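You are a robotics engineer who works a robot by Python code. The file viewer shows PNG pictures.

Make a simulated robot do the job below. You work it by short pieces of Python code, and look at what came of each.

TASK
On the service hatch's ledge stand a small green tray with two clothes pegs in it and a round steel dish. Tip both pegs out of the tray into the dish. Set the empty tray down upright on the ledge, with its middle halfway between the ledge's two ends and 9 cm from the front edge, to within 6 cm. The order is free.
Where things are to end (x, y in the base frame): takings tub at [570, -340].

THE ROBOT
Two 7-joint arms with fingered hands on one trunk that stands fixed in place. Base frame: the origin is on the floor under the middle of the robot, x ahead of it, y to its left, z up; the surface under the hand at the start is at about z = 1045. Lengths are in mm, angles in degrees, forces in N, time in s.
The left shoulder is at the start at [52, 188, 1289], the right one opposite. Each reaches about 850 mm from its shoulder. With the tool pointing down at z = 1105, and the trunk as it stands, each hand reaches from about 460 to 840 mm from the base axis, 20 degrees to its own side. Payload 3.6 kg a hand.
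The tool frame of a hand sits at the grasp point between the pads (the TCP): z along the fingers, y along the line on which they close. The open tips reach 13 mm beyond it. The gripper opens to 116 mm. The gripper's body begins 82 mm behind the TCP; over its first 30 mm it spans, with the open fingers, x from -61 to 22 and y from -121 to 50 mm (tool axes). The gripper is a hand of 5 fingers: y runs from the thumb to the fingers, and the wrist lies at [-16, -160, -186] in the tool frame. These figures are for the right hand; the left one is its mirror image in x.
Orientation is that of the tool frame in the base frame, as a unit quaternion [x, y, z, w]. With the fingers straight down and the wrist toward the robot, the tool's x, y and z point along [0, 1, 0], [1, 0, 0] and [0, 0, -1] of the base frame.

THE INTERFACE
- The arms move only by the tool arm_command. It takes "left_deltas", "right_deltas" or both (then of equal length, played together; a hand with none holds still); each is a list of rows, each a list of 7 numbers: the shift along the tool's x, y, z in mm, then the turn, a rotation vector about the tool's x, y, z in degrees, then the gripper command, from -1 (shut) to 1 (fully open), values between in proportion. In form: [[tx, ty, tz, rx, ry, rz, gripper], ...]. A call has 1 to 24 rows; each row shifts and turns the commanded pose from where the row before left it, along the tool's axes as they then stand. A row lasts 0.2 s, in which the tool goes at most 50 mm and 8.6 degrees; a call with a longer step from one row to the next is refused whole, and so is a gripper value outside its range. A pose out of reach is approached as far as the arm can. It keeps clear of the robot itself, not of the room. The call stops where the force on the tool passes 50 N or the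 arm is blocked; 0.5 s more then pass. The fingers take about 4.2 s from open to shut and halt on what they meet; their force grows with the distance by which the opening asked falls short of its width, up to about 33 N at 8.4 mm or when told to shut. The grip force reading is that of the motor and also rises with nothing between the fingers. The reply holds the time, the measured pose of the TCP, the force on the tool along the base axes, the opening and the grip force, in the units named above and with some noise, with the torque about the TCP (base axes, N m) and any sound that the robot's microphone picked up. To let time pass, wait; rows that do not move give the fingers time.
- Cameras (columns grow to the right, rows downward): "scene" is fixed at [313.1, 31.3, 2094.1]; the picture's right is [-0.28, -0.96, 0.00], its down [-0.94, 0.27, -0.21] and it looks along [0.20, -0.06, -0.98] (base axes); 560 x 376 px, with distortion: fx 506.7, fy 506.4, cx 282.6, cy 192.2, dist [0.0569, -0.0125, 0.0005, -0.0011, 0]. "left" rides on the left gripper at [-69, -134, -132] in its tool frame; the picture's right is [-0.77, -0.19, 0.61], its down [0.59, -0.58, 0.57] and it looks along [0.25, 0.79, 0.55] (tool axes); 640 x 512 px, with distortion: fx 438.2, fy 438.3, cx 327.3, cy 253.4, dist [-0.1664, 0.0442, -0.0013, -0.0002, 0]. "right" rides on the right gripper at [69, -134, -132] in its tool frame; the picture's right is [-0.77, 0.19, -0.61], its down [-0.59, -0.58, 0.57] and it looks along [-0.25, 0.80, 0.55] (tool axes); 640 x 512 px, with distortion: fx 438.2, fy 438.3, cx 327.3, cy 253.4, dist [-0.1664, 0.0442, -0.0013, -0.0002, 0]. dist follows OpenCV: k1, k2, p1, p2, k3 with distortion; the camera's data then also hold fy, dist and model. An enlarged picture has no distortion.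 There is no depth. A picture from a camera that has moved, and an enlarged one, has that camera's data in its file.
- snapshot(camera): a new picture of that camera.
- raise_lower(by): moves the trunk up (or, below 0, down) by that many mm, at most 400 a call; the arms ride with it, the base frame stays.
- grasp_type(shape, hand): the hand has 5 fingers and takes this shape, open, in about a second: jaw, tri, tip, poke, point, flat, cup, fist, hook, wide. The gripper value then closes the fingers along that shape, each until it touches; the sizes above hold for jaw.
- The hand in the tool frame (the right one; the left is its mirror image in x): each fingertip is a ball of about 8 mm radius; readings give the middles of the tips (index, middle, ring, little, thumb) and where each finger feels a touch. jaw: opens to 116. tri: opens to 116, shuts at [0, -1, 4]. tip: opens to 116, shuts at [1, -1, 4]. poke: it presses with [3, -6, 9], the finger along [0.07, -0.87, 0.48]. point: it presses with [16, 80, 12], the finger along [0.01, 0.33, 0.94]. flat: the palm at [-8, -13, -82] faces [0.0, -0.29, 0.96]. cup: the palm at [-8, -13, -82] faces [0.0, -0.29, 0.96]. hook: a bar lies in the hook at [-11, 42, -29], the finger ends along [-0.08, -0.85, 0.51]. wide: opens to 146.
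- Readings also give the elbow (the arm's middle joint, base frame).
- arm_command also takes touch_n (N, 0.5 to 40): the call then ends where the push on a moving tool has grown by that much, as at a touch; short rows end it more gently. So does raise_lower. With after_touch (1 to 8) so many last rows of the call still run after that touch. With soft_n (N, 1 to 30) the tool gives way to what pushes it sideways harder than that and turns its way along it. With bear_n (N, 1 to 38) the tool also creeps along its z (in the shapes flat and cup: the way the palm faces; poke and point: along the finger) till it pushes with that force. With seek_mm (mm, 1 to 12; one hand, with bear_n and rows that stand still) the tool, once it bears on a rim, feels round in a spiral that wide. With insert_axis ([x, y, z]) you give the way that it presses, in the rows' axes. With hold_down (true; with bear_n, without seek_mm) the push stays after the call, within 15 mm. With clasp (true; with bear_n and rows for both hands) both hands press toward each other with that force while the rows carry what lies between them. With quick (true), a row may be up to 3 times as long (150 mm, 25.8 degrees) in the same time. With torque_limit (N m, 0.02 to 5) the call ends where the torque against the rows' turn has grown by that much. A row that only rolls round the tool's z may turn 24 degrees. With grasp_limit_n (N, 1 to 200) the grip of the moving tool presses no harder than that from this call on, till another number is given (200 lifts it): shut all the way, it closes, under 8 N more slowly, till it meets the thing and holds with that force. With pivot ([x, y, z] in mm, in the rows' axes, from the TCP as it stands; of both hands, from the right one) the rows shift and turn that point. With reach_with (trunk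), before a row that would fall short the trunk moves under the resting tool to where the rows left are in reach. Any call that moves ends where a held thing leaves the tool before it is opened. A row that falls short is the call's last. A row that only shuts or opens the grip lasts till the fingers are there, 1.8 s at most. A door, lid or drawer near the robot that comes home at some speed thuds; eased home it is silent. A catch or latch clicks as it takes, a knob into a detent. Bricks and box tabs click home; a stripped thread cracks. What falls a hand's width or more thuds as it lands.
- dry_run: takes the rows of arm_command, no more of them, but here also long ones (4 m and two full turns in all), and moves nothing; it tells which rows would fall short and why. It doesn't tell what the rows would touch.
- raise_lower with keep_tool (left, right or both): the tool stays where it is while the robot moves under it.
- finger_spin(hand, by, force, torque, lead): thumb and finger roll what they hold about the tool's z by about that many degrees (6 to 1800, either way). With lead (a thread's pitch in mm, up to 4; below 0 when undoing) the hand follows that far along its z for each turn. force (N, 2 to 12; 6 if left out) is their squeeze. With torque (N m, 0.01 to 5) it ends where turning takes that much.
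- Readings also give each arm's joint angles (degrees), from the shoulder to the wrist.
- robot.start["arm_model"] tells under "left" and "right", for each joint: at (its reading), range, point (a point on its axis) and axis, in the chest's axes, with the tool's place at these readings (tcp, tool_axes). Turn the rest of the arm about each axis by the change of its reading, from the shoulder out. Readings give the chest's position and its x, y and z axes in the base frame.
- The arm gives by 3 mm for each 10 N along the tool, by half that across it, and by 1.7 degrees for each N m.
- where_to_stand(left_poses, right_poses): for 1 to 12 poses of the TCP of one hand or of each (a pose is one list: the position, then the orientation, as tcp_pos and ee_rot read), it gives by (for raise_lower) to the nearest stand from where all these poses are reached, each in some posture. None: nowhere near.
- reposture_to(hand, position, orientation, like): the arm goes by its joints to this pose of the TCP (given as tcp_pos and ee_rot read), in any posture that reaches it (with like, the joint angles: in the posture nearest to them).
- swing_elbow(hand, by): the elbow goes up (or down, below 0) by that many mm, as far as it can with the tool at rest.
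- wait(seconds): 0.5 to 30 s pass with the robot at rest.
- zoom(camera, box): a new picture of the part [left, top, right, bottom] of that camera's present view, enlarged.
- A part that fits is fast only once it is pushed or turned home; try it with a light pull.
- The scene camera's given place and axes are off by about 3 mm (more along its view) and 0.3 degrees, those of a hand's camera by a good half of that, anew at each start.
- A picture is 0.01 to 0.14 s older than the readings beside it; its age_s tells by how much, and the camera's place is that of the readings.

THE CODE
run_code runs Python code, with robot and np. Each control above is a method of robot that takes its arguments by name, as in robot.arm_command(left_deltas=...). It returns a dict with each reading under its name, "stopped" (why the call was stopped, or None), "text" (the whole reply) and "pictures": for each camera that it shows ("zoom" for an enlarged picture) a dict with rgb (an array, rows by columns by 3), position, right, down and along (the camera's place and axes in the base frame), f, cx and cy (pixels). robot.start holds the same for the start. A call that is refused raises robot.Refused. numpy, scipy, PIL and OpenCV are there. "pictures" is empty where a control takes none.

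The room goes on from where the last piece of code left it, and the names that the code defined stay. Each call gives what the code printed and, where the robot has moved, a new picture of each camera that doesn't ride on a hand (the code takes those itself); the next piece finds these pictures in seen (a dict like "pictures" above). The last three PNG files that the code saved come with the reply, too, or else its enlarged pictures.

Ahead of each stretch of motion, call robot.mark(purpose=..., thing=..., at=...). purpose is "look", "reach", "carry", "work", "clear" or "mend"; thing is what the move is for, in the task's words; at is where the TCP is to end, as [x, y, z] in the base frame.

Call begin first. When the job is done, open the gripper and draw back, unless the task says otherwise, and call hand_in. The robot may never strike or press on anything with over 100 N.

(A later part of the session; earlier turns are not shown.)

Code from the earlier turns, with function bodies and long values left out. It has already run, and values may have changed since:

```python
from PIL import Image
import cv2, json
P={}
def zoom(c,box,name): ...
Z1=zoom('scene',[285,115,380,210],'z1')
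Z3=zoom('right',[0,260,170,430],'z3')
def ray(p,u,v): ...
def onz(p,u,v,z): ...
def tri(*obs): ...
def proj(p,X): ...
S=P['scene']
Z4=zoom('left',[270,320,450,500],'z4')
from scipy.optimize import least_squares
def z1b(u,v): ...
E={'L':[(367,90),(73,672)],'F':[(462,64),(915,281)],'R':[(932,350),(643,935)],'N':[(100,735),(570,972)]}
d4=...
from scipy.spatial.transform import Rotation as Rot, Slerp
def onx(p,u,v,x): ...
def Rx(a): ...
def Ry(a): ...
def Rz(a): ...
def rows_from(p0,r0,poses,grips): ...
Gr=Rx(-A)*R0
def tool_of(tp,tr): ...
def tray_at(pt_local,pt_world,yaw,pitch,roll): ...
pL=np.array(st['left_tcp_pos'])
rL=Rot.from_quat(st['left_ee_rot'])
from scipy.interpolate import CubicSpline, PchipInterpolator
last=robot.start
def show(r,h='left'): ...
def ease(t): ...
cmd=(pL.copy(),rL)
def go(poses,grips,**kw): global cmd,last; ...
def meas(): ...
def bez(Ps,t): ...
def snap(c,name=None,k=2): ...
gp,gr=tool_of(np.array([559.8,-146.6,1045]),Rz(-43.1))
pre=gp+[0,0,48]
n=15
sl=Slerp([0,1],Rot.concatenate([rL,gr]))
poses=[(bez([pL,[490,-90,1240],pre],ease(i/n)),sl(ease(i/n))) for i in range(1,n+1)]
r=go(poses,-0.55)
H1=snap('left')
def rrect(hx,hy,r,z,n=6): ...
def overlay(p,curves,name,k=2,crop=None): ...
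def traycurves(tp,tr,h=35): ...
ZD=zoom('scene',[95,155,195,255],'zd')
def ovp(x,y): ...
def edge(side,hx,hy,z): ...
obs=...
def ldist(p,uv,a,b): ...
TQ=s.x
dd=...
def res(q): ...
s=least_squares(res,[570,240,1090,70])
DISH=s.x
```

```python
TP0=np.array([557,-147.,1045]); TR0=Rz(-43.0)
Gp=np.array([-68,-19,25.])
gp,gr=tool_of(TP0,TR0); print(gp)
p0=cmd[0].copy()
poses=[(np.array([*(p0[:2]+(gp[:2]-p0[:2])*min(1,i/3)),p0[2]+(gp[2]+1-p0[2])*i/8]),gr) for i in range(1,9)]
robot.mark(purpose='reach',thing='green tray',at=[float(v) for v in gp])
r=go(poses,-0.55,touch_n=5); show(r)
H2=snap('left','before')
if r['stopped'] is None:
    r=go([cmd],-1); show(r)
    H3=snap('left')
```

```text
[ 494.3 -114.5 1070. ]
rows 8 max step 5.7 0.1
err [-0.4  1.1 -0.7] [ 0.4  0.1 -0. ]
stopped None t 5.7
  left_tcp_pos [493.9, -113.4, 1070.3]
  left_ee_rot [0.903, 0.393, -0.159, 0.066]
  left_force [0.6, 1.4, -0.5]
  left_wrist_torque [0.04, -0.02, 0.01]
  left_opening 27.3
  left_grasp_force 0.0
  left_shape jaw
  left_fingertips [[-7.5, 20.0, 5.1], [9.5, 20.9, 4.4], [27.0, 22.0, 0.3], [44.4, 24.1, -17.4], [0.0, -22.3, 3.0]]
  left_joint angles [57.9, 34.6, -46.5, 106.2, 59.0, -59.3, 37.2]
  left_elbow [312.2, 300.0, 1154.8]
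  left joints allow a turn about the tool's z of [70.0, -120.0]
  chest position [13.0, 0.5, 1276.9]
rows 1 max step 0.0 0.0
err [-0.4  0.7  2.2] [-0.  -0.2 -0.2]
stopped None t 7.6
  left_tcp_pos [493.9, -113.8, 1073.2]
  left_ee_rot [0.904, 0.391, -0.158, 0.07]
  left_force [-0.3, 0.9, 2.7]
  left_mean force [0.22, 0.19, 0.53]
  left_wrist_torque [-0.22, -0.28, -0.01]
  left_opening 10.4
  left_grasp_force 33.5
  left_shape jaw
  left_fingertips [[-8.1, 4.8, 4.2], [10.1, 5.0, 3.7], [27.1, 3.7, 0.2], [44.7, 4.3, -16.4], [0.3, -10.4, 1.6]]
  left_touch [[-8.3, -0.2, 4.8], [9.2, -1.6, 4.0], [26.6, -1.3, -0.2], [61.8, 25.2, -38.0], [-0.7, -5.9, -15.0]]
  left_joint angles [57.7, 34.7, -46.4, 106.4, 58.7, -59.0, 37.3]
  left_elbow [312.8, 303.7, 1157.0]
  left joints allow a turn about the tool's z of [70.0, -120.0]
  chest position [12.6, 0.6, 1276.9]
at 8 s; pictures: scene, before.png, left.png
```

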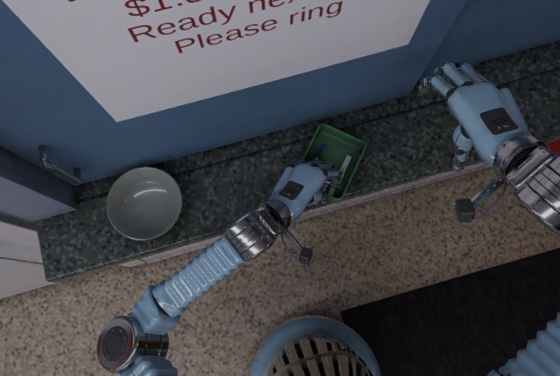

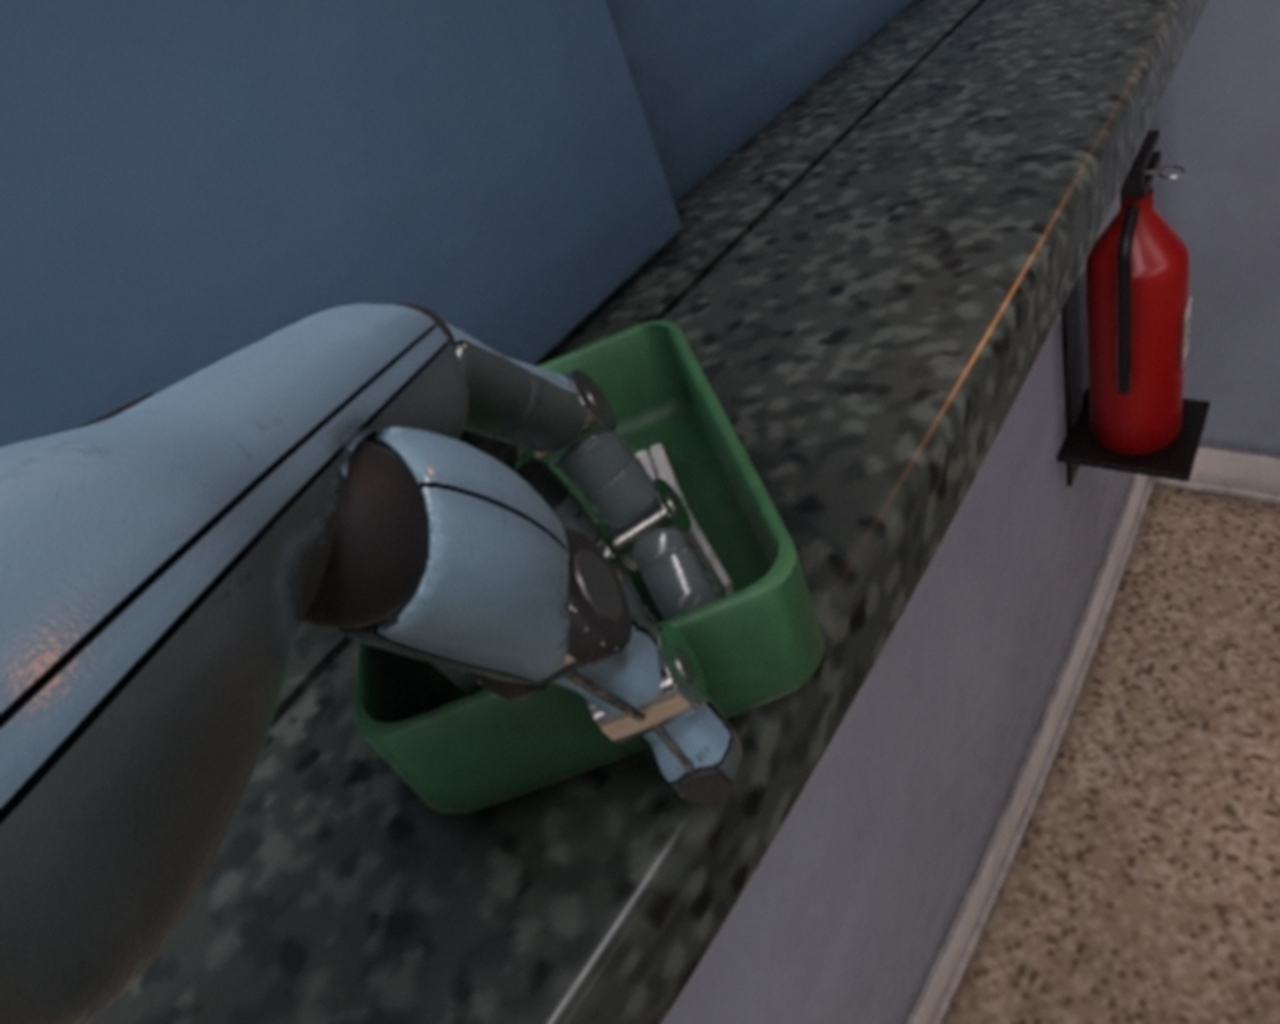

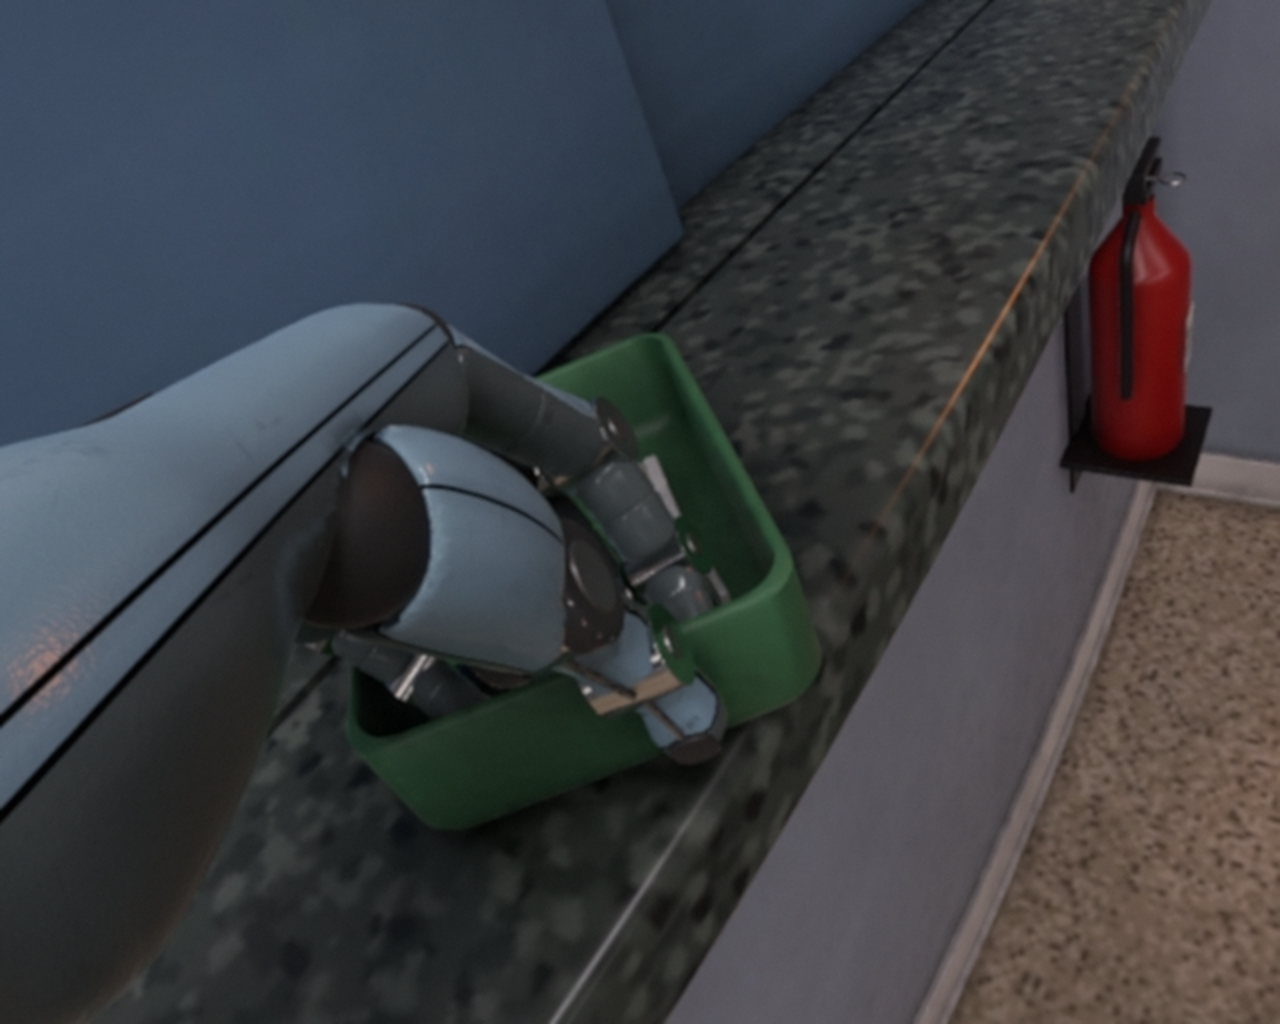

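```python
p0,r0=cmd
n=6
poses=[(bez([p0,p0+[0,0,30],p0+[-6,15,55]],ease(i/n)),Rz(2*ease(i/n))*r0) for i in range(1,n+1)]
robot.mark(purpose='carry',thing='green tray',at=[490,200,1160])
r=go(poses,-1); show(r)
H4=snap('left'); R4=snap('right'); Z7=zoom('scene',[275,105,380,210],'z7')
```

```text
rows 6 max step 13.8 0.5
err [-1.2 -1.  -1.2] [-0.1  0.1 -0.2]
stopped None t 9.1
  left_tcp_pos [487.1, -100.5, 1124.8]
  left_ee_rot [0.897, 0.407, -0.159, 0.072]
  left_force [-0.2, -0.1, -1.0]
  left_wrist_torque [0.02, 0.03, -0.02]
  left_opening 11.1
  left_grasp_force 33.2
  left_shape jaw
  left_fingertips [[-7.9, 5.1, 3.9], [10.0, 4.3, 3.4], [27.3, 1.5, -1.1], [44.0, 3.8, -16.0], [-0.4, -9.8, 2.2]]
  left_touch [[-8.3, 0.2, 3.4], [10.4, -2.0, 1.8], [26.7, -3.6, -0.8], None, [1.2, -4.6, 3.3]]
  left_joint angles [61.6, 37.7, -42.2, 111.1, 62.1, -65.2, 42.4]
  left_elbow [318.8, 312.8, 1183.6]
  left joints allow a turn about the tool's z of [80.0, -120.0]
  chest position [13.0, 0.5, 1276.9]
z7 (375, 560, 3) {'position': array([ 313.1,   31.3, 2094.1]), 'right': array([-0.3, -1. ,  0. ]), 'down': array([-0.9,  0.3, -0.2]), 'along': array([ 0.2, -0.1, -1. ]), 'f': 1813.2, 'cx': 119.4, 'cy': 311.6, 'age_s': 0.018}
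at 9 s; pictures: scene, left.png, right.png, z7.png
```

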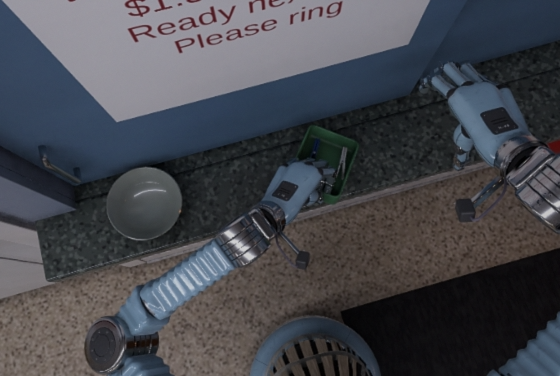

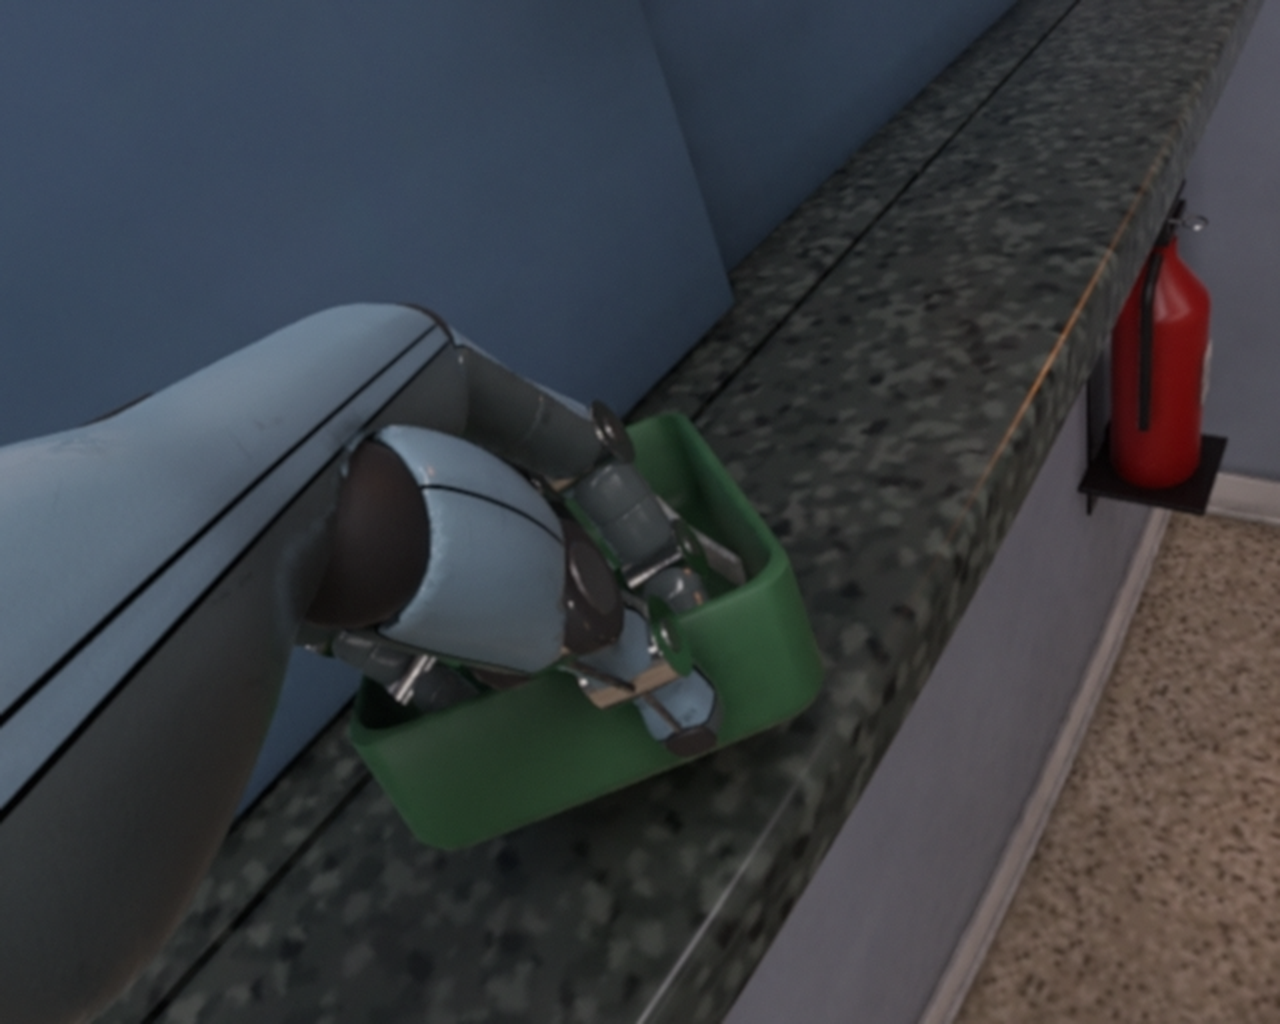

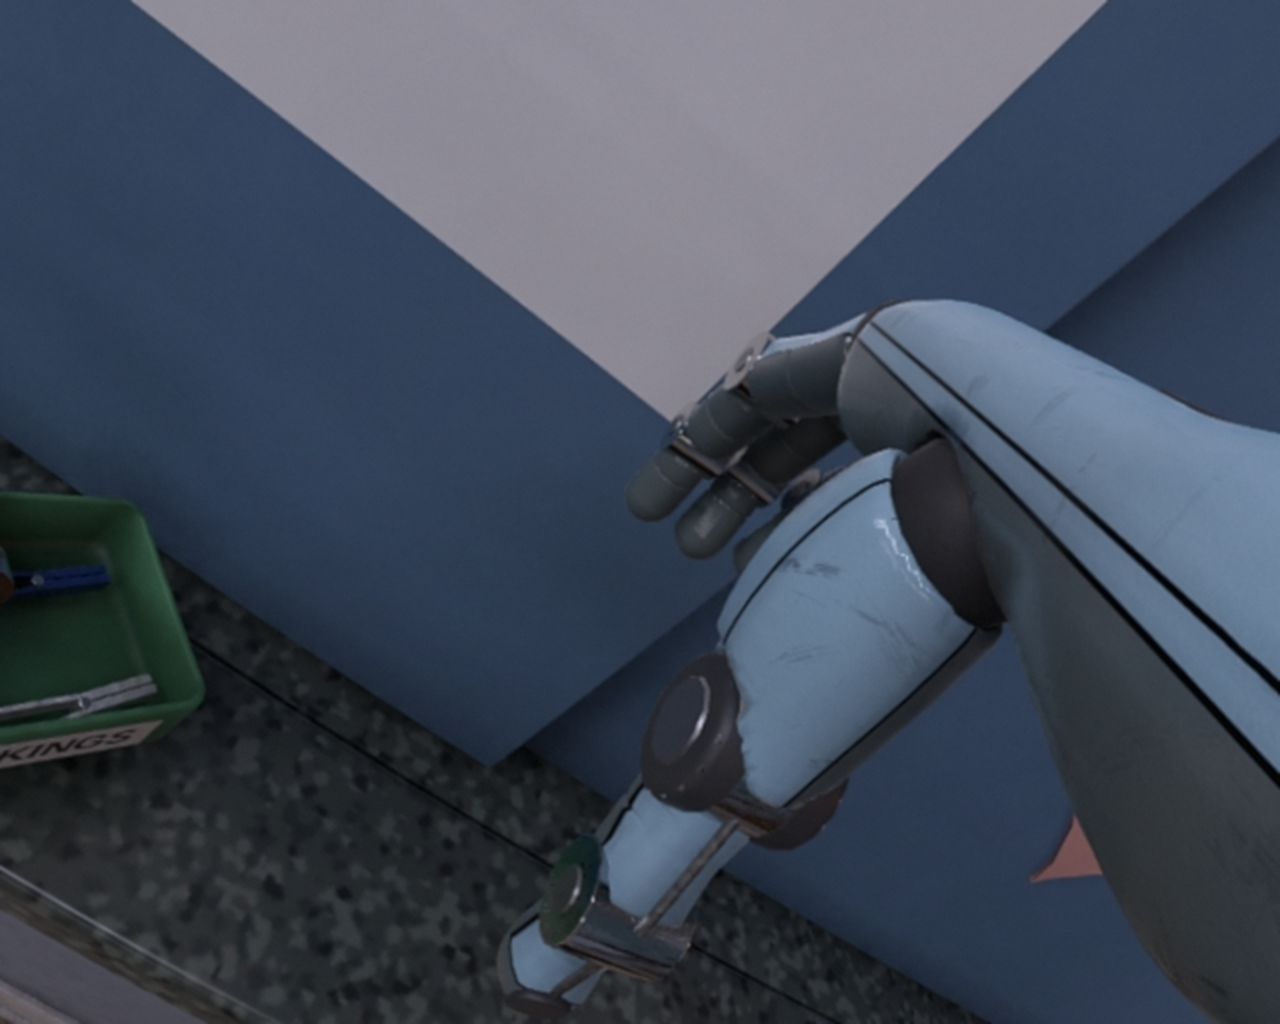

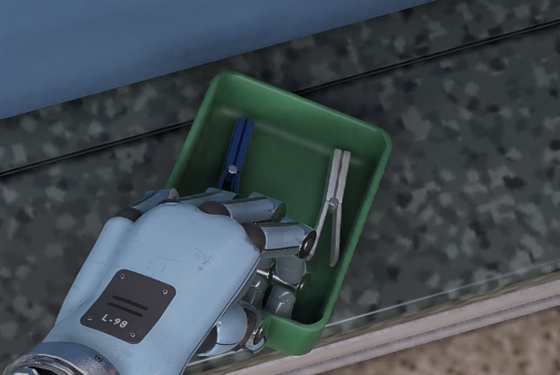

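```python
def h2(x,y): return (x/2-.25,y/2-.25)
HX,HY,HH=70,55,39.
def fit_tray(obs,tp,tr,main):
    def res(q):
        t=Rot.from_rotvec(q[3:],degrees=True)*tr;o=[]
        for p,s,top,uv in obs:
            a,b=[tp+q[:3]+t.apply(v) for v in edge(s,HX-.5,HY,HH if top else 4)]
            o.append(ldist(p,uv,a,b)*(1 if p is main else .5))
        return o
    s=least_squares(res,np.zeros(6)); print('res',s.fun)
    return tp+s.x[:3],Rot.from_rotvec(s.x[3:],degrees=True)*tr
obs=[(H4,'R',1,h2(690,423)),(H4,'R',1,h2(780,543)),(H4,'L',1,h2(353,715)),(H4,'F',1,h2(640,420)),(H4,'F',1,h2(660,413)),(H4,'N',1,h2(400,738)),(H4,'N',1,h2(740,601)),(H4,'N',0,h2(470,843)),(H4,'N',0,h2(790,720)),
(Z7,'L',1,(213,82)),(Z7,'L',1,(168,185)),(Z7,'F',1,(240,73)),(Z7,'F',1,(378,127)),(Z7,'R',1,(390,152)),(Z7,'R',1,(326,322)),(Z7,'N',0,(275,349)),
(R4,'L',1,h2(5,491)),(R4,'L',1,h2(120,500)),(R4,'F',1,h2(146,525)),(R4,'F',1,h2(203,680))]
mp,mr=meas()
tr=mr*Gr.inv(); tp=mp-tr.apply(Gp)
tp,tr=fit_tray(obs,tp,tr,H4); print(tp,tr.as_euler('ZYX',degrees=True))
Gp2=tr.inv().apply(mp-tp); Gr2=tr.inv()*mr; print(Gp2)
def traycurves(tp,tr): return [(tp+tr.apply(rrect(70,55,9,HH)),(255,255,0)),(tp+tr.apply(rrect(70,55,9,4)),(255,0,0))]
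overlay(H4,traycurves(tp,tr),'ov',4,[160,190,430,440])
overlay(Z7,traycurves(tp,tr),'ov2',2)
Z8=zoom('scene',[310,140,365,200],'z8')
```

```text
res [ 0.1 -1.  -0.3 -0.7 -0.2 -0.5  0.3 -0.7  0.9  0.3  0.4 -0.5 -0.   1.3
  1.4 -0.8 -0.5 -1.1  1.1  0.9]
[ 543.9 -118.8 1086.2] [-37.8  13.6   0.2]
[-63.6 -20.2  24.4]
z8 (375, 560, 3) {'position': array([ 313.1,   31.3, 2094.1]), 'right': array([-0.3, -1. ,  0. ]), 'down': array([-0.9,  0.3, -0.2]), 'along': array([ 0.2, -0.1, -1. ]), 'f': 3171.9, 'cx': -63.5, 'cy': 326.5, 'age_s': 0.018}
at 9 s; pictures: ov.png, ov2.png, z8.png
```

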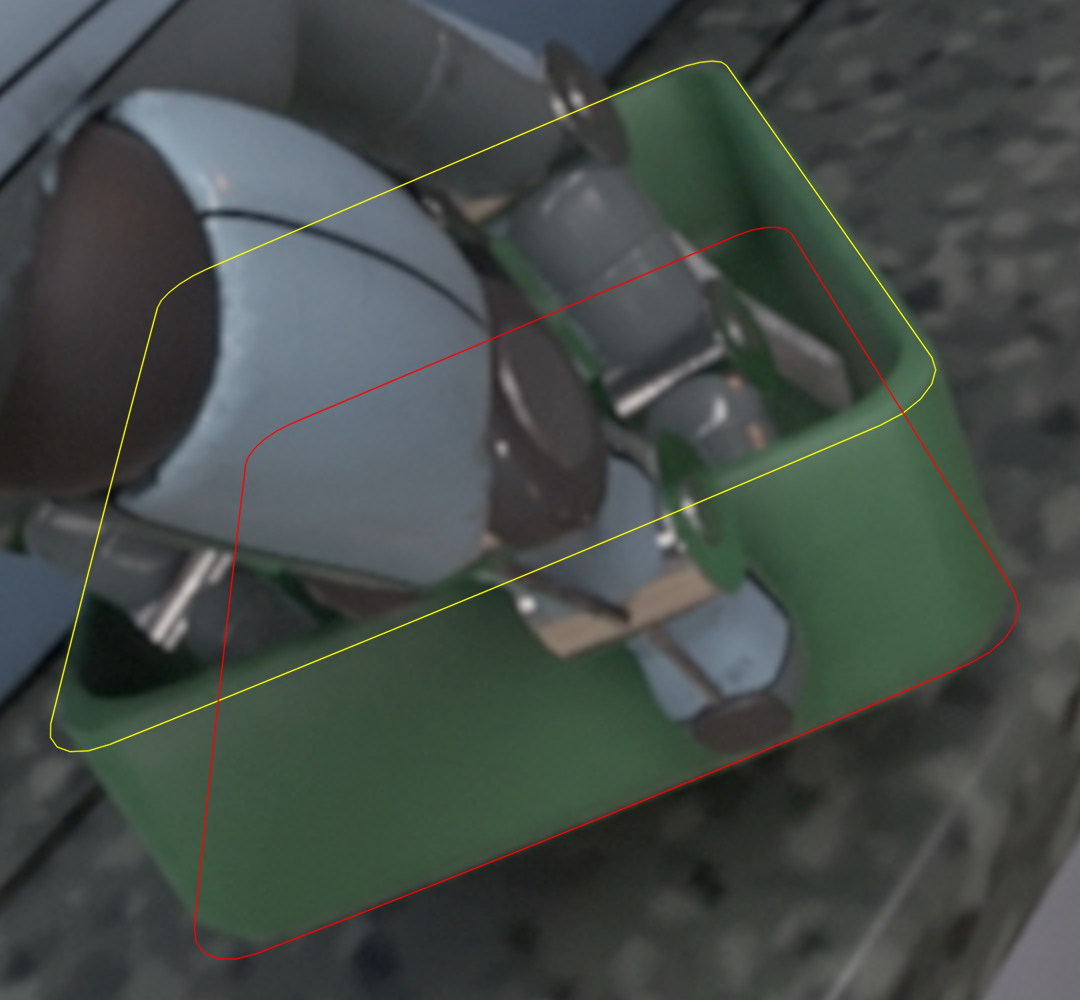

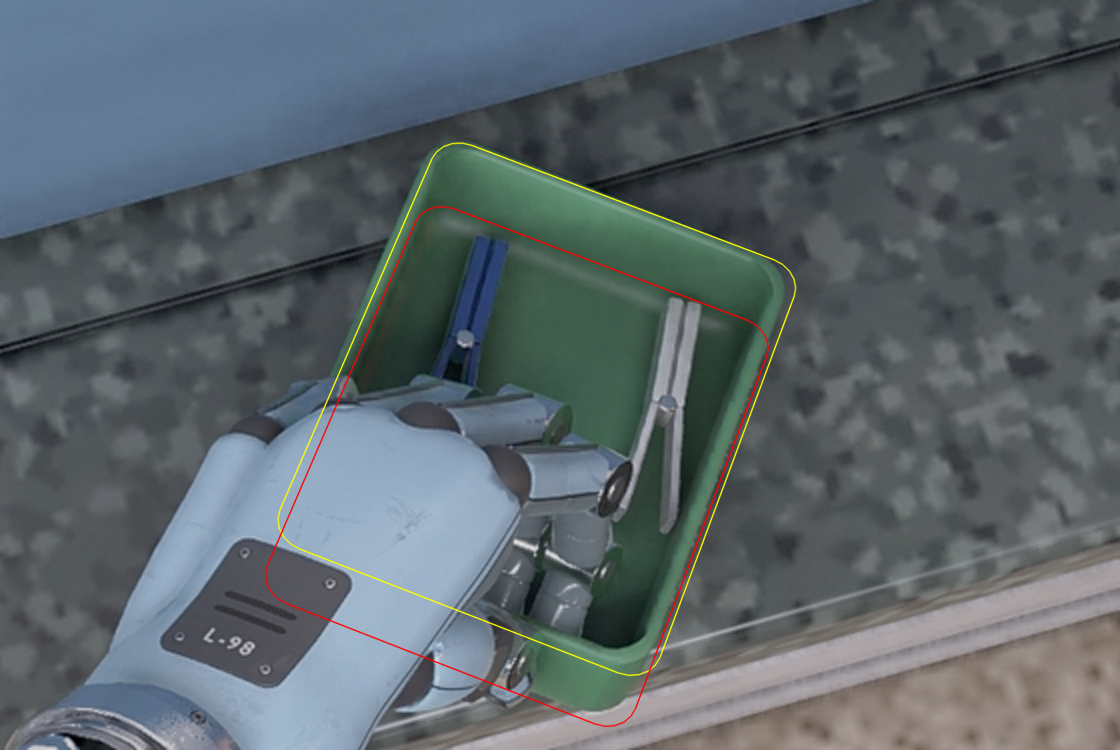

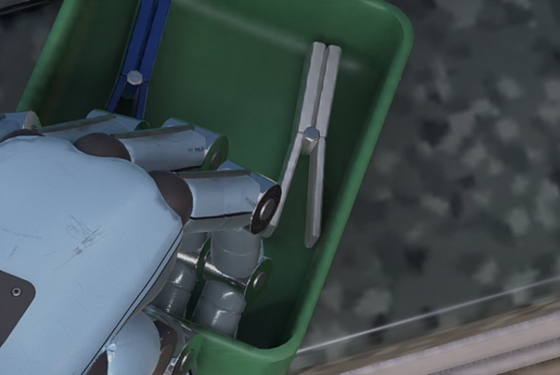

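```python
for nm,a,b in (('blue spring',(232,169),h2(37,581)),('blue tip',(245,120),h2(107,572)),('white spring',(334,202),h2(83,704)),('white tip',(342,151),h2(153,683))):
    X,e=tri((Z7,*a),(R4,*b)); print(nm,tr.inv().apply(X-tp),e)
Gp,Gr=Gp2,Gr2
LIP=np.array([29,-52,39.])
def seg(a,b,r0,r1=None,n=6):
    r1=r0 if r1 is None else r1
    return [[*(np.array(a)+(np.array(b)-np.array(a))*t),r0+(r1-r0)*t] for t in np.linspace(0,1,n)]
HM=[]
for x,dz in((-12,0),(10,0),(30,-3),(52,-15)):
    HM+=seg([x*.85,5,4+dz],[x,30,-14+dz],9,11)+seg([x,30,-14+dz],[x,48,-42+dz],11,12)+seg([x,48,-42+dz],[x,35,-90],12,15)
for x in(-5,20,42): HM+=seg([x,25,-95],[x,-90,-120],24,30)
HM+=seg([16,-90,-123],[16,-160,-186],42,50)+seg([-69,-134,-132],[-20,-134,-160],28,12)+seg([0,-9,3],[0,-45,-45],9,16)+seg([0,-45,-45],[0,-60,-90],16,25)
HM=np.array(HM)
TM=np.concatenate([rrect(70,55,9,z) for z in (0,13,26,39)]+[rrect(50,35,9,0),rrect(25,15,9,0)]); TM=np.c_[TM,np.zeros(len(TM))]
def boxd(X,lo,hi): 
    d=np.maximum(np.array(lo)-X,X-np.array(hi)); return np.linalg.norm(np.maximum(d,0),axis=1)+np.minimum(d.max(1),0)
def clear(M,p,r):
    X=p+r.apply(M[:,:3]);R=M[:,3]
    rho=np.hypot(X[:,0]-DISH[0],X[:,1]-DISH[1])
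    prof=np.array([[74,1095],[71,1085],[66,1075],[58,1065],[48,1057],[35,1051],[20,1049],[0,1049]])
    dd=np.min(np.hypot(rho[:,None]-prof[:,0],X[:,2:3]-prof[:,1]),1)
    return np.array([(dd-R).min(),(boxd(X,[478,-1200,1000],[700,475,1046])-R).min(),(659-X[:,0]-R).min(),(boxd(X,[615,335,1125],[662,352,1292])-R).min()])
def wp_of(tp,tr): return [*(tp+tr.apply(LIP)),*tr.as_euler('ZYX',degrees=True)]
def path(W,ts,n=None):
    f=PchipInterpolator(ts,np.array(W,float)); T=ts[-1]
    out=[]
    for i in range(1,(n or T)+1):
        s=i/(n or T); w=f(T*(0.5*s+0.5*ease(s))); out.append((w,tray_at(LIP,w[:3],*w[3:])))
    return out
def report(pt):
    for w,t in pt: print(w,'tray',clear(TM,*t),'hand',clear(HM,*tool_of(*t)))
def cmd_tray():
    t=cmd[1]*Gr.inv(); return cmd[0]-t.apply(Gp),t
W0=wp_of(*cmd_tray())
WA=[W0,[545,-20,1165,-26,14,2],[543,150,1174,-14,17,14],[550,228,1148,-7,21,42],[559,256,1122,-5,21,72]]
PA=path(WA,[0,5,11,16,21]); report(PA)
WB=[WA[-1],[563,262,1112,-7,20,100],[568,263,1112,-12,20,135]]
PB=path(WB,[0,6,14]); report(PB)
print(robot.dry_run(left_deltas=rows_from(*cmd,[tool_of(*t) for w,t in PA[1::2]+PB],-1))['text'])
```

```text
blue spring [25.8 27.9  8.3] [1.5, 1.5]
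blue tip [60.8 32.1  7.8] [0.9, 0.9]
white spring [ 30.5 -33.6   6.4] [1.6, 1.6]
white tip [ 67.  -27.2   4.4] [0.7, 0.7]
[ 543.3 -162.4 1125.6  -36.2   13.6    0.3] tray [191.5  32.1  23.8 363.9] hand [178.1  68.7  79.5 274.3]
[ 543.8 -138.9 1134.3  -34.5   13.6    0.4] tray [170.9  40.8  25.1 342.5] hand [172.8  77.5  82.2 264.2]
[ 544.2 -112.  1143.7  -32.6   13.6    0.7] tray [148.7  50.2  26.8 318.6] hand [168.9  87.1  85.2 254.5]
[ 544.6  -82.4 1152.8  -30.4   13.7    1. ] tray [126.3  59.3  28.8 292.9] hand [154.   96.8  88.6 246. ]
[ 544.9  -50.7 1160.5  -28.2   13.9    1.5] tray [105.3  67.   31.2 266.2] hand [132.9 105.1  92.3 232.9]
[ 545.   -17.5 1165.2  -25.8   14.     2. ] tray [ 83.5  71.7  33.9 239.5] hand [113.3 110.5  96.4 214.1]
[ 544.8   17.8 1168.   -23.4   14.3    3.1] tray [ 61.5  74.4  37.  210.1] hand [ 97.  114.8 100.7 192.4]
[ 544.3   54.8 1170.5  -20.8   14.8    5. ] tray [ 45.5  76.8  40.2 177. ] hand [ 87.9 119.9 105.  168.3]
[ 543.7   91.3 1172.4  -18.3   15.5    7.6] tray [ 40.7  78.7  43.4 142.6] hand [ 86.6 125.3 109.  142.7]
[ 543.2  124.7 1173.6  -16.    16.3   10.8] tray [ 38.5  80.   46.1 109.5] hand [ 86.6 130.7 112.3 122.3]
[ 543.   152.5 1174.   -13.8   17.1   14.4] tray [33.2 80.5 47.9 81.1] hand [ 90.  135.  114.4 108.5]
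[ 543.9  176.5 1170.6  -11.7   18.2   19.7] tray [32.  77.7 47.8 56.3] hand [ 92.5 137.  114.4  98.5]
[ 545.7  197.8 1163.7   -9.7   19.5   26.8] tray [42.5 71.9 45.5 35.2] hand [ 91.8 135.7 112.1  89.2]
[ 547.9  215.  1155.5   -8.1   20.5   34.4] tray [40.5 65.6 42.  19.6] hand [ 88.  132.  108.8  82.9]
[ 549.9  227.3 1148.4   -7.1   21.    41.5] tray [36.9 61.  38.5 10.1] hand [ 84.2 128.3 106.   79.9]
[ 551.6  236.1 1142.8   -6.4   21.    47.8] tray [33.8 58.1 35.6  5. ] hand [ 80.8 125.1 104.1  79.3]
[ 553.3  243.5 1137.6   -5.8   21.    53.8] tray [30.8 55.7 32.9  2.6] hand [ 77.3 122.1 102.5  79.7]
[ 555.   249.2 1132.8   -5.4   21.    59.3] tray [28.2 53.7 30.5  3.2] hand [ 73.7 119.4 101.   81. ]
[ 556.5  253.1 1128.6   -5.2   21.    64.2] tray [25.9 52.1 28.4  5.8] hand [ 70.2 116.9  99.8  82.4]
[ 557.9  255.2 1125.    -5.    21.    68.5] tray [22.9 50.9 26.7  9.7] hand [ 66.8 114.7  98.9  83.8]
[ 559.  256. 1122.   -5.   21.   72.] tray [20.8 50.  25.3 13.5] hand [ 64.  112.9  98.3  85.1]
[ 559.4  256.8 1120.6   -5.1   20.9   74.9] tray [19.7 50.4 25.  17.3] hand [ 62.3 111.3  98.7  86.8]
[ 559.9  257.9 1118.7   -5.3   20.7   78.6] tray [18.4 50.9 23.8 22.7] hand [ 60.1 109.   99.4  89.2]
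[ 560.6  259.1 1116.6   -5.6   20.5   83. ] tray [17.  51.6 22.5 29.5] hand [ 57.4 106.3 100.4  92.5]
[ 561.3  260.3 1114.5   -6.    20.3   88. ] tray [15.9 52.8 21.2 37.7] hand [ 54.5 103.5 101.8  96.8]
[ 562.   261.3 1112.8   -6.4   20.1   93.3] tray [15.3 52.5 20.3 42. ] hand [ 51.9 100.8 103.6 101.8]
[ 562.8  261.9 1112.    -6.9   20.    98.9] tray [16.  51.8 19.7 43.4] hand [ 49.4  97.5 105.8 107.4]
[ 563.6  262.2 1112.    -7.5   20.   104.5] tray [17.9 51.8 19.5 44.4] hand [ 45.   93.3 108.2 111.1]
[ 564.4  262.5 1112.    -8.1   20.   110.1] tray [20.4 51.8 20.  44. ] hand [ 40.6  89.1 111.1 114.6]
[ 565.2  262.7 1112.    -8.8   20.   115.4] tray [23.1 51.9 20.9 44.1] hand [ 36.1  84.8 114.3 117.7]
[ 565.9  262.8 1112.    -9.5   20.   120.5] tray [25.8 52.  22.4 44.9] hand [ 31.7  79.9 117.7 120.5]
[ 566.6  262.9 1112.   -10.3   20.   125.1] tray [28.3 52.1 24.2 46.3] hand [ 27.4  72.8 121.  122.9]
[ 567.2  263.  1112.   -10.9   20.   129.1] tray [30.5 52.2 26.2 47.9] hand [ 23.7  66.7 124.1 124.1]
[ 567.6  263.  1112.   -11.5   20.   132.5] tray [32.3 52.3 28.  49.6] hand [ 20.6  61.8 126.8 125.1]
[ 568.  263. 1112.  -12.   20.  135.] tray [33.1 52.4 29.6 50.9] hand [ 18.3  58.1 128.9 125.9]
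every row is in reach
left fingertips at the last pose, as now bent (base frame): [[493.0, 272.0, 1168.0], [498.0, 263.0, 1182.0], [500.0, 251.0, 1196.0], [500.0, 230.0, 1203.0], [483.0, 271.0, 1181.0]]
at 9 s; pictures: scene
```

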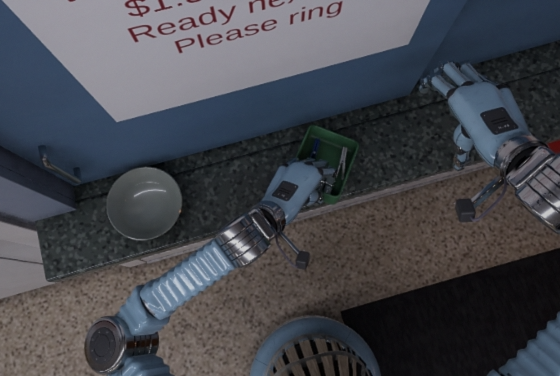

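```python
WA=[W0,[543,-30,1165,-26,14,2],[541,122,1174,-14,17,14],[546,200,1153,-7,21,42],[555,243,1123,-5,21,72]]
PA=path(WA,[0,5,11,16,21]); 
cl=np.array([np.r_[clear(TM,*t),clear(HM,*tool_of(*t))] for w,t in PA]); print(cl.min(0))
assert cl.min()>17
poses=[tool_of(*t) for w,t in PA]
robot.mark(purpose='carry',thing='green tray',at=[float(v) for v in poses[-1][0]])
r=go(poses,-1); show(r)
def meas_tray():
    p,q=meas(); t=q*Gr.inv(); return p-t.apply(Gp),t
dishc=np.array([[DISH[0]+75*np.cos(a),DISH[1]+75*np.sin(a),DISH[2]] for a in np.linspace(0,2*np.pi,60)])
H5=robot.snapshot(camera='left')['pictures']['left']; overlay(H5,traycurves(*meas_tray())+[(dishc,(0,255,255))],'ov',2)
Z9=zoom('scene',[80,150,190,260],'z9')
```

```text
[27.  32.1 24.2 23.6 65.  68.7 79.9 95.7]
rows 21 max step 30.1 7.3
err [-1.9  0.8  0.5] [-0.1  0.3  0.1]
stopped None t 13.7
  left_tcp_pos [478.2, 274.2, 1180.7]
  left_ee_rot [0.779, 0.465, 0.23, -0.353]
  left_force [-0.9, -0.6, -0.8]
  left_wrist_torque [-0.03, 0.05, 0.0]
  left_opening 17.3
  left_grasp_force 33.5
  left_shape jaw
  left_fingertips [[-3.0, 5.9, 3.1], [11.0, 4.3, 2.8], [27.7, 1.2, -2.1], [43.3, 3.2, -17.3], [0.4, -8.2, -1.1]]
  left_touch [[-4.0, 1.6, 1.4], [9.1, -0.8, 1.8], [27.3, -4.0, -3.2], None, [0.5, -4.2, 1.7]]
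  left_joint angles [65.6, 75.9, -41.7, 132.0, 54.6, -100.4, 14.6]
  left_elbow [224.5, 449.3, 1302.4]
  left joints allow a turn about the tool's z of [120.0, -30.0]
  chest position [13.0, 0.7, 1277.1]
z9 (375, 560, 3) {'position': array([ 313.1,   31.3, 2094.1]), 'right': array([-0.3, -1. ,  0. ]), 'down': array([-0.9,  0.3, -0.2]), 'along': array([ 0.2, -0.1, -1. ]), 'f': 1733.9, 'cx': 781.0, 'cy': 144.0, 'age_s': 0.038}
at 14 s; pictures: scene, ov.png, z9.png
```

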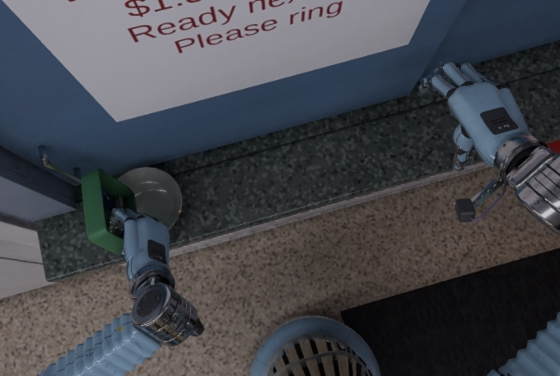

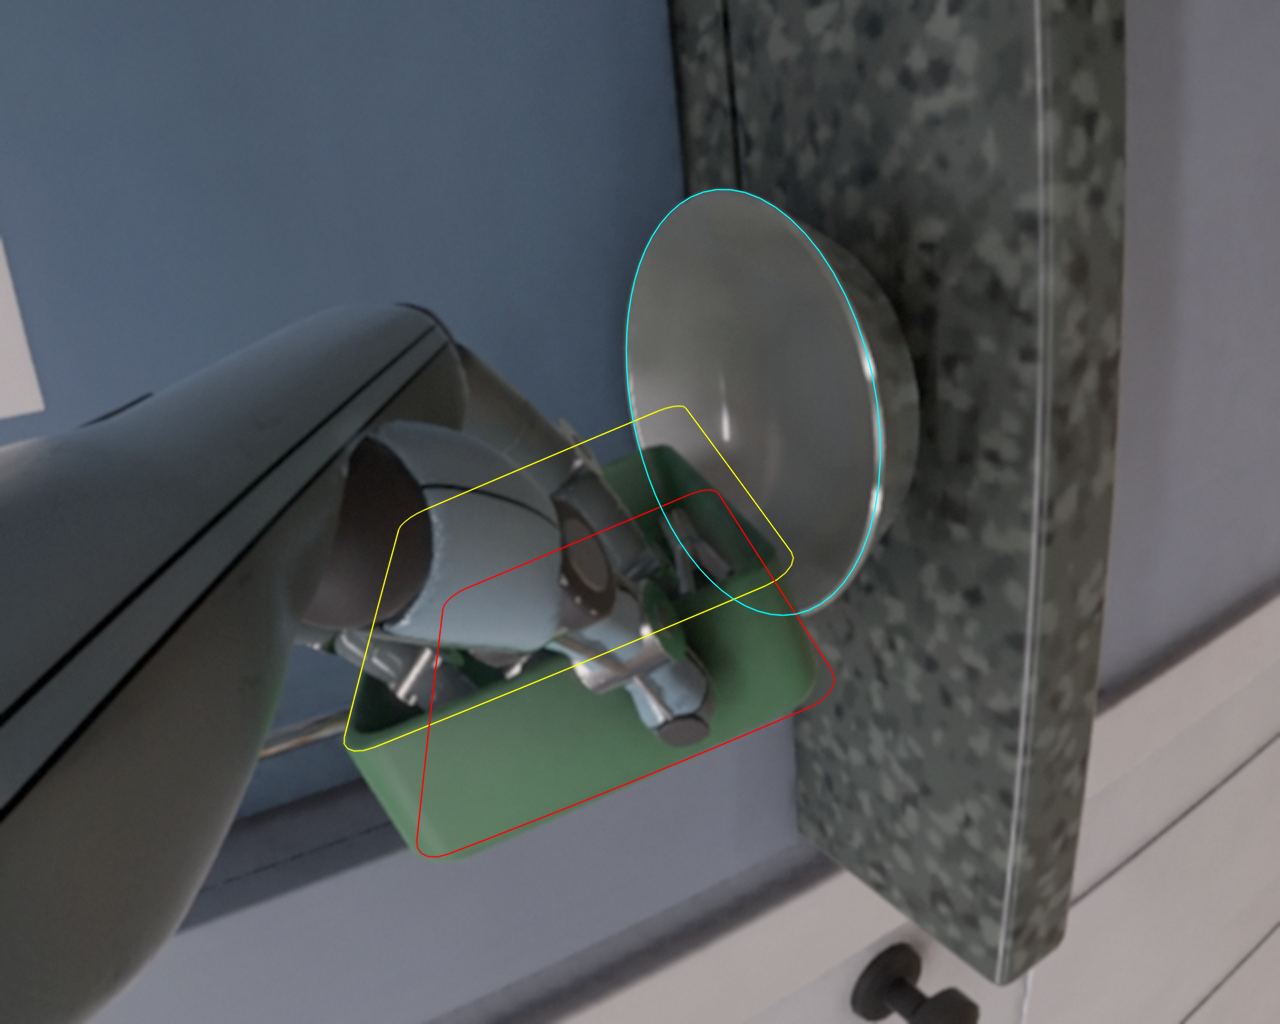

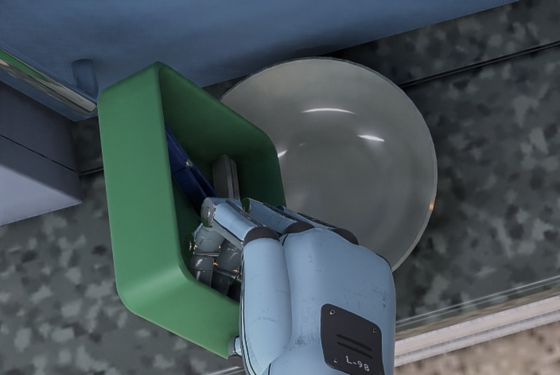

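```python
obs=[(H5,'R',1,h2(680,456)),(H5,'R',1,h2(778,551)),(H5,'L',1,h2(352,720)),(H5,'F',1,h2(610,462)),(H5,'F',1,h2(645,448)),(H5,'N',1,h2(400,740)),(H5,'N',1,h2(740,592)),(H5,'N',0,h2(470,855)),(H5,'N',0,h2(780,718)),
(Z9,'L',1,(158,80)),(Z9,'L',1,(178,262)),(Z9,'L',0,(98,110)),(Z9,'L',0,(116,285)),(Z9,'F',1,(175,68)),(Z9,'F',1,(265,131)),(Z9,'R',1,(277,152)),(Z9,'R',1,(286,200)),(Z9,'N',0,(135,315)),(Z9,'N',0,(225,358))]
tp,tr=fit_tray(obs,*meas_tray(),H5); print(np.array(wp_of(tp,tr)))
mp,mr=meas(); Gp3=tr.inv().apply(mp-tp); Gr3=tr.inv()*mr; print(Gp3,(Gr*Gr3.inv()).as_rotvec(degrees=True))
print('tips in tray',Gp3+Gr3.apply(np.array(last['left_fingertips'])))
print(clear(TM,tp,tr))
overlay(Z9,traycurves(tp,tr)+[(dishc,(0,255,255))],'ov2',2)
Z10=zoom('scene',[95,170,155,230],'z10'); overlay(Z10,[],'z10',2)
Z11=zoom('left',[270,200,420,390],'z11'); overlay(Z11,traycurves(tp,tr),'z11',2)
```

```text
res [ 0.   0.1  0.2  0.2  0.4  0.2 -0.1  0.7  0.3 -0.4 -0.5  0.6 -0.1 -0.3
 -0.4 -0.2 -0.7 -0.7 -1. ]
[ 563.2  255.9 1123.6    0.2   18.1   75.1]
[-69.5 -20.3  28.2] [1.5 3.8 4.4]
tips in tray [[-63.8 -25.   28.2]
 [-62.2 -11.9  23.3]
 [-62.5   5.7  21.1]
 [-60.6  25.6  30. ]
 [-77.4 -18.5  26.6]]
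[19.2 54.9 27.1 13.7]
z10 (375, 560, 3) {'position': array([ 313.1,   31.3, 2094.1]), 'right': array([-0.3, -1. ,  0. ]), 'down': array([-0.9,  0.3, -0.2]), 'along': array([ 0.2, -0.1, -1. ]), 'f': 3184.8, 'cx': 1263.7, 'cy': 138.9, 'age_s': 0.038}
z11 (512, 640, 3) {'position': array([ 323. ,  178.3, 1265.3]), 'right': array([-0.5,  0.1, -0.9]), 'down': array([-0.2,  0.9,  0.2]), 'along': array([ 0.8,  0.3, -0.5]), 'f': 1156.6, 'cx': 271.6, 'cy': 142.1, 'age_s': 0.038}
at 14 s; pictures: ov2.png, z10.png, z11.png
```

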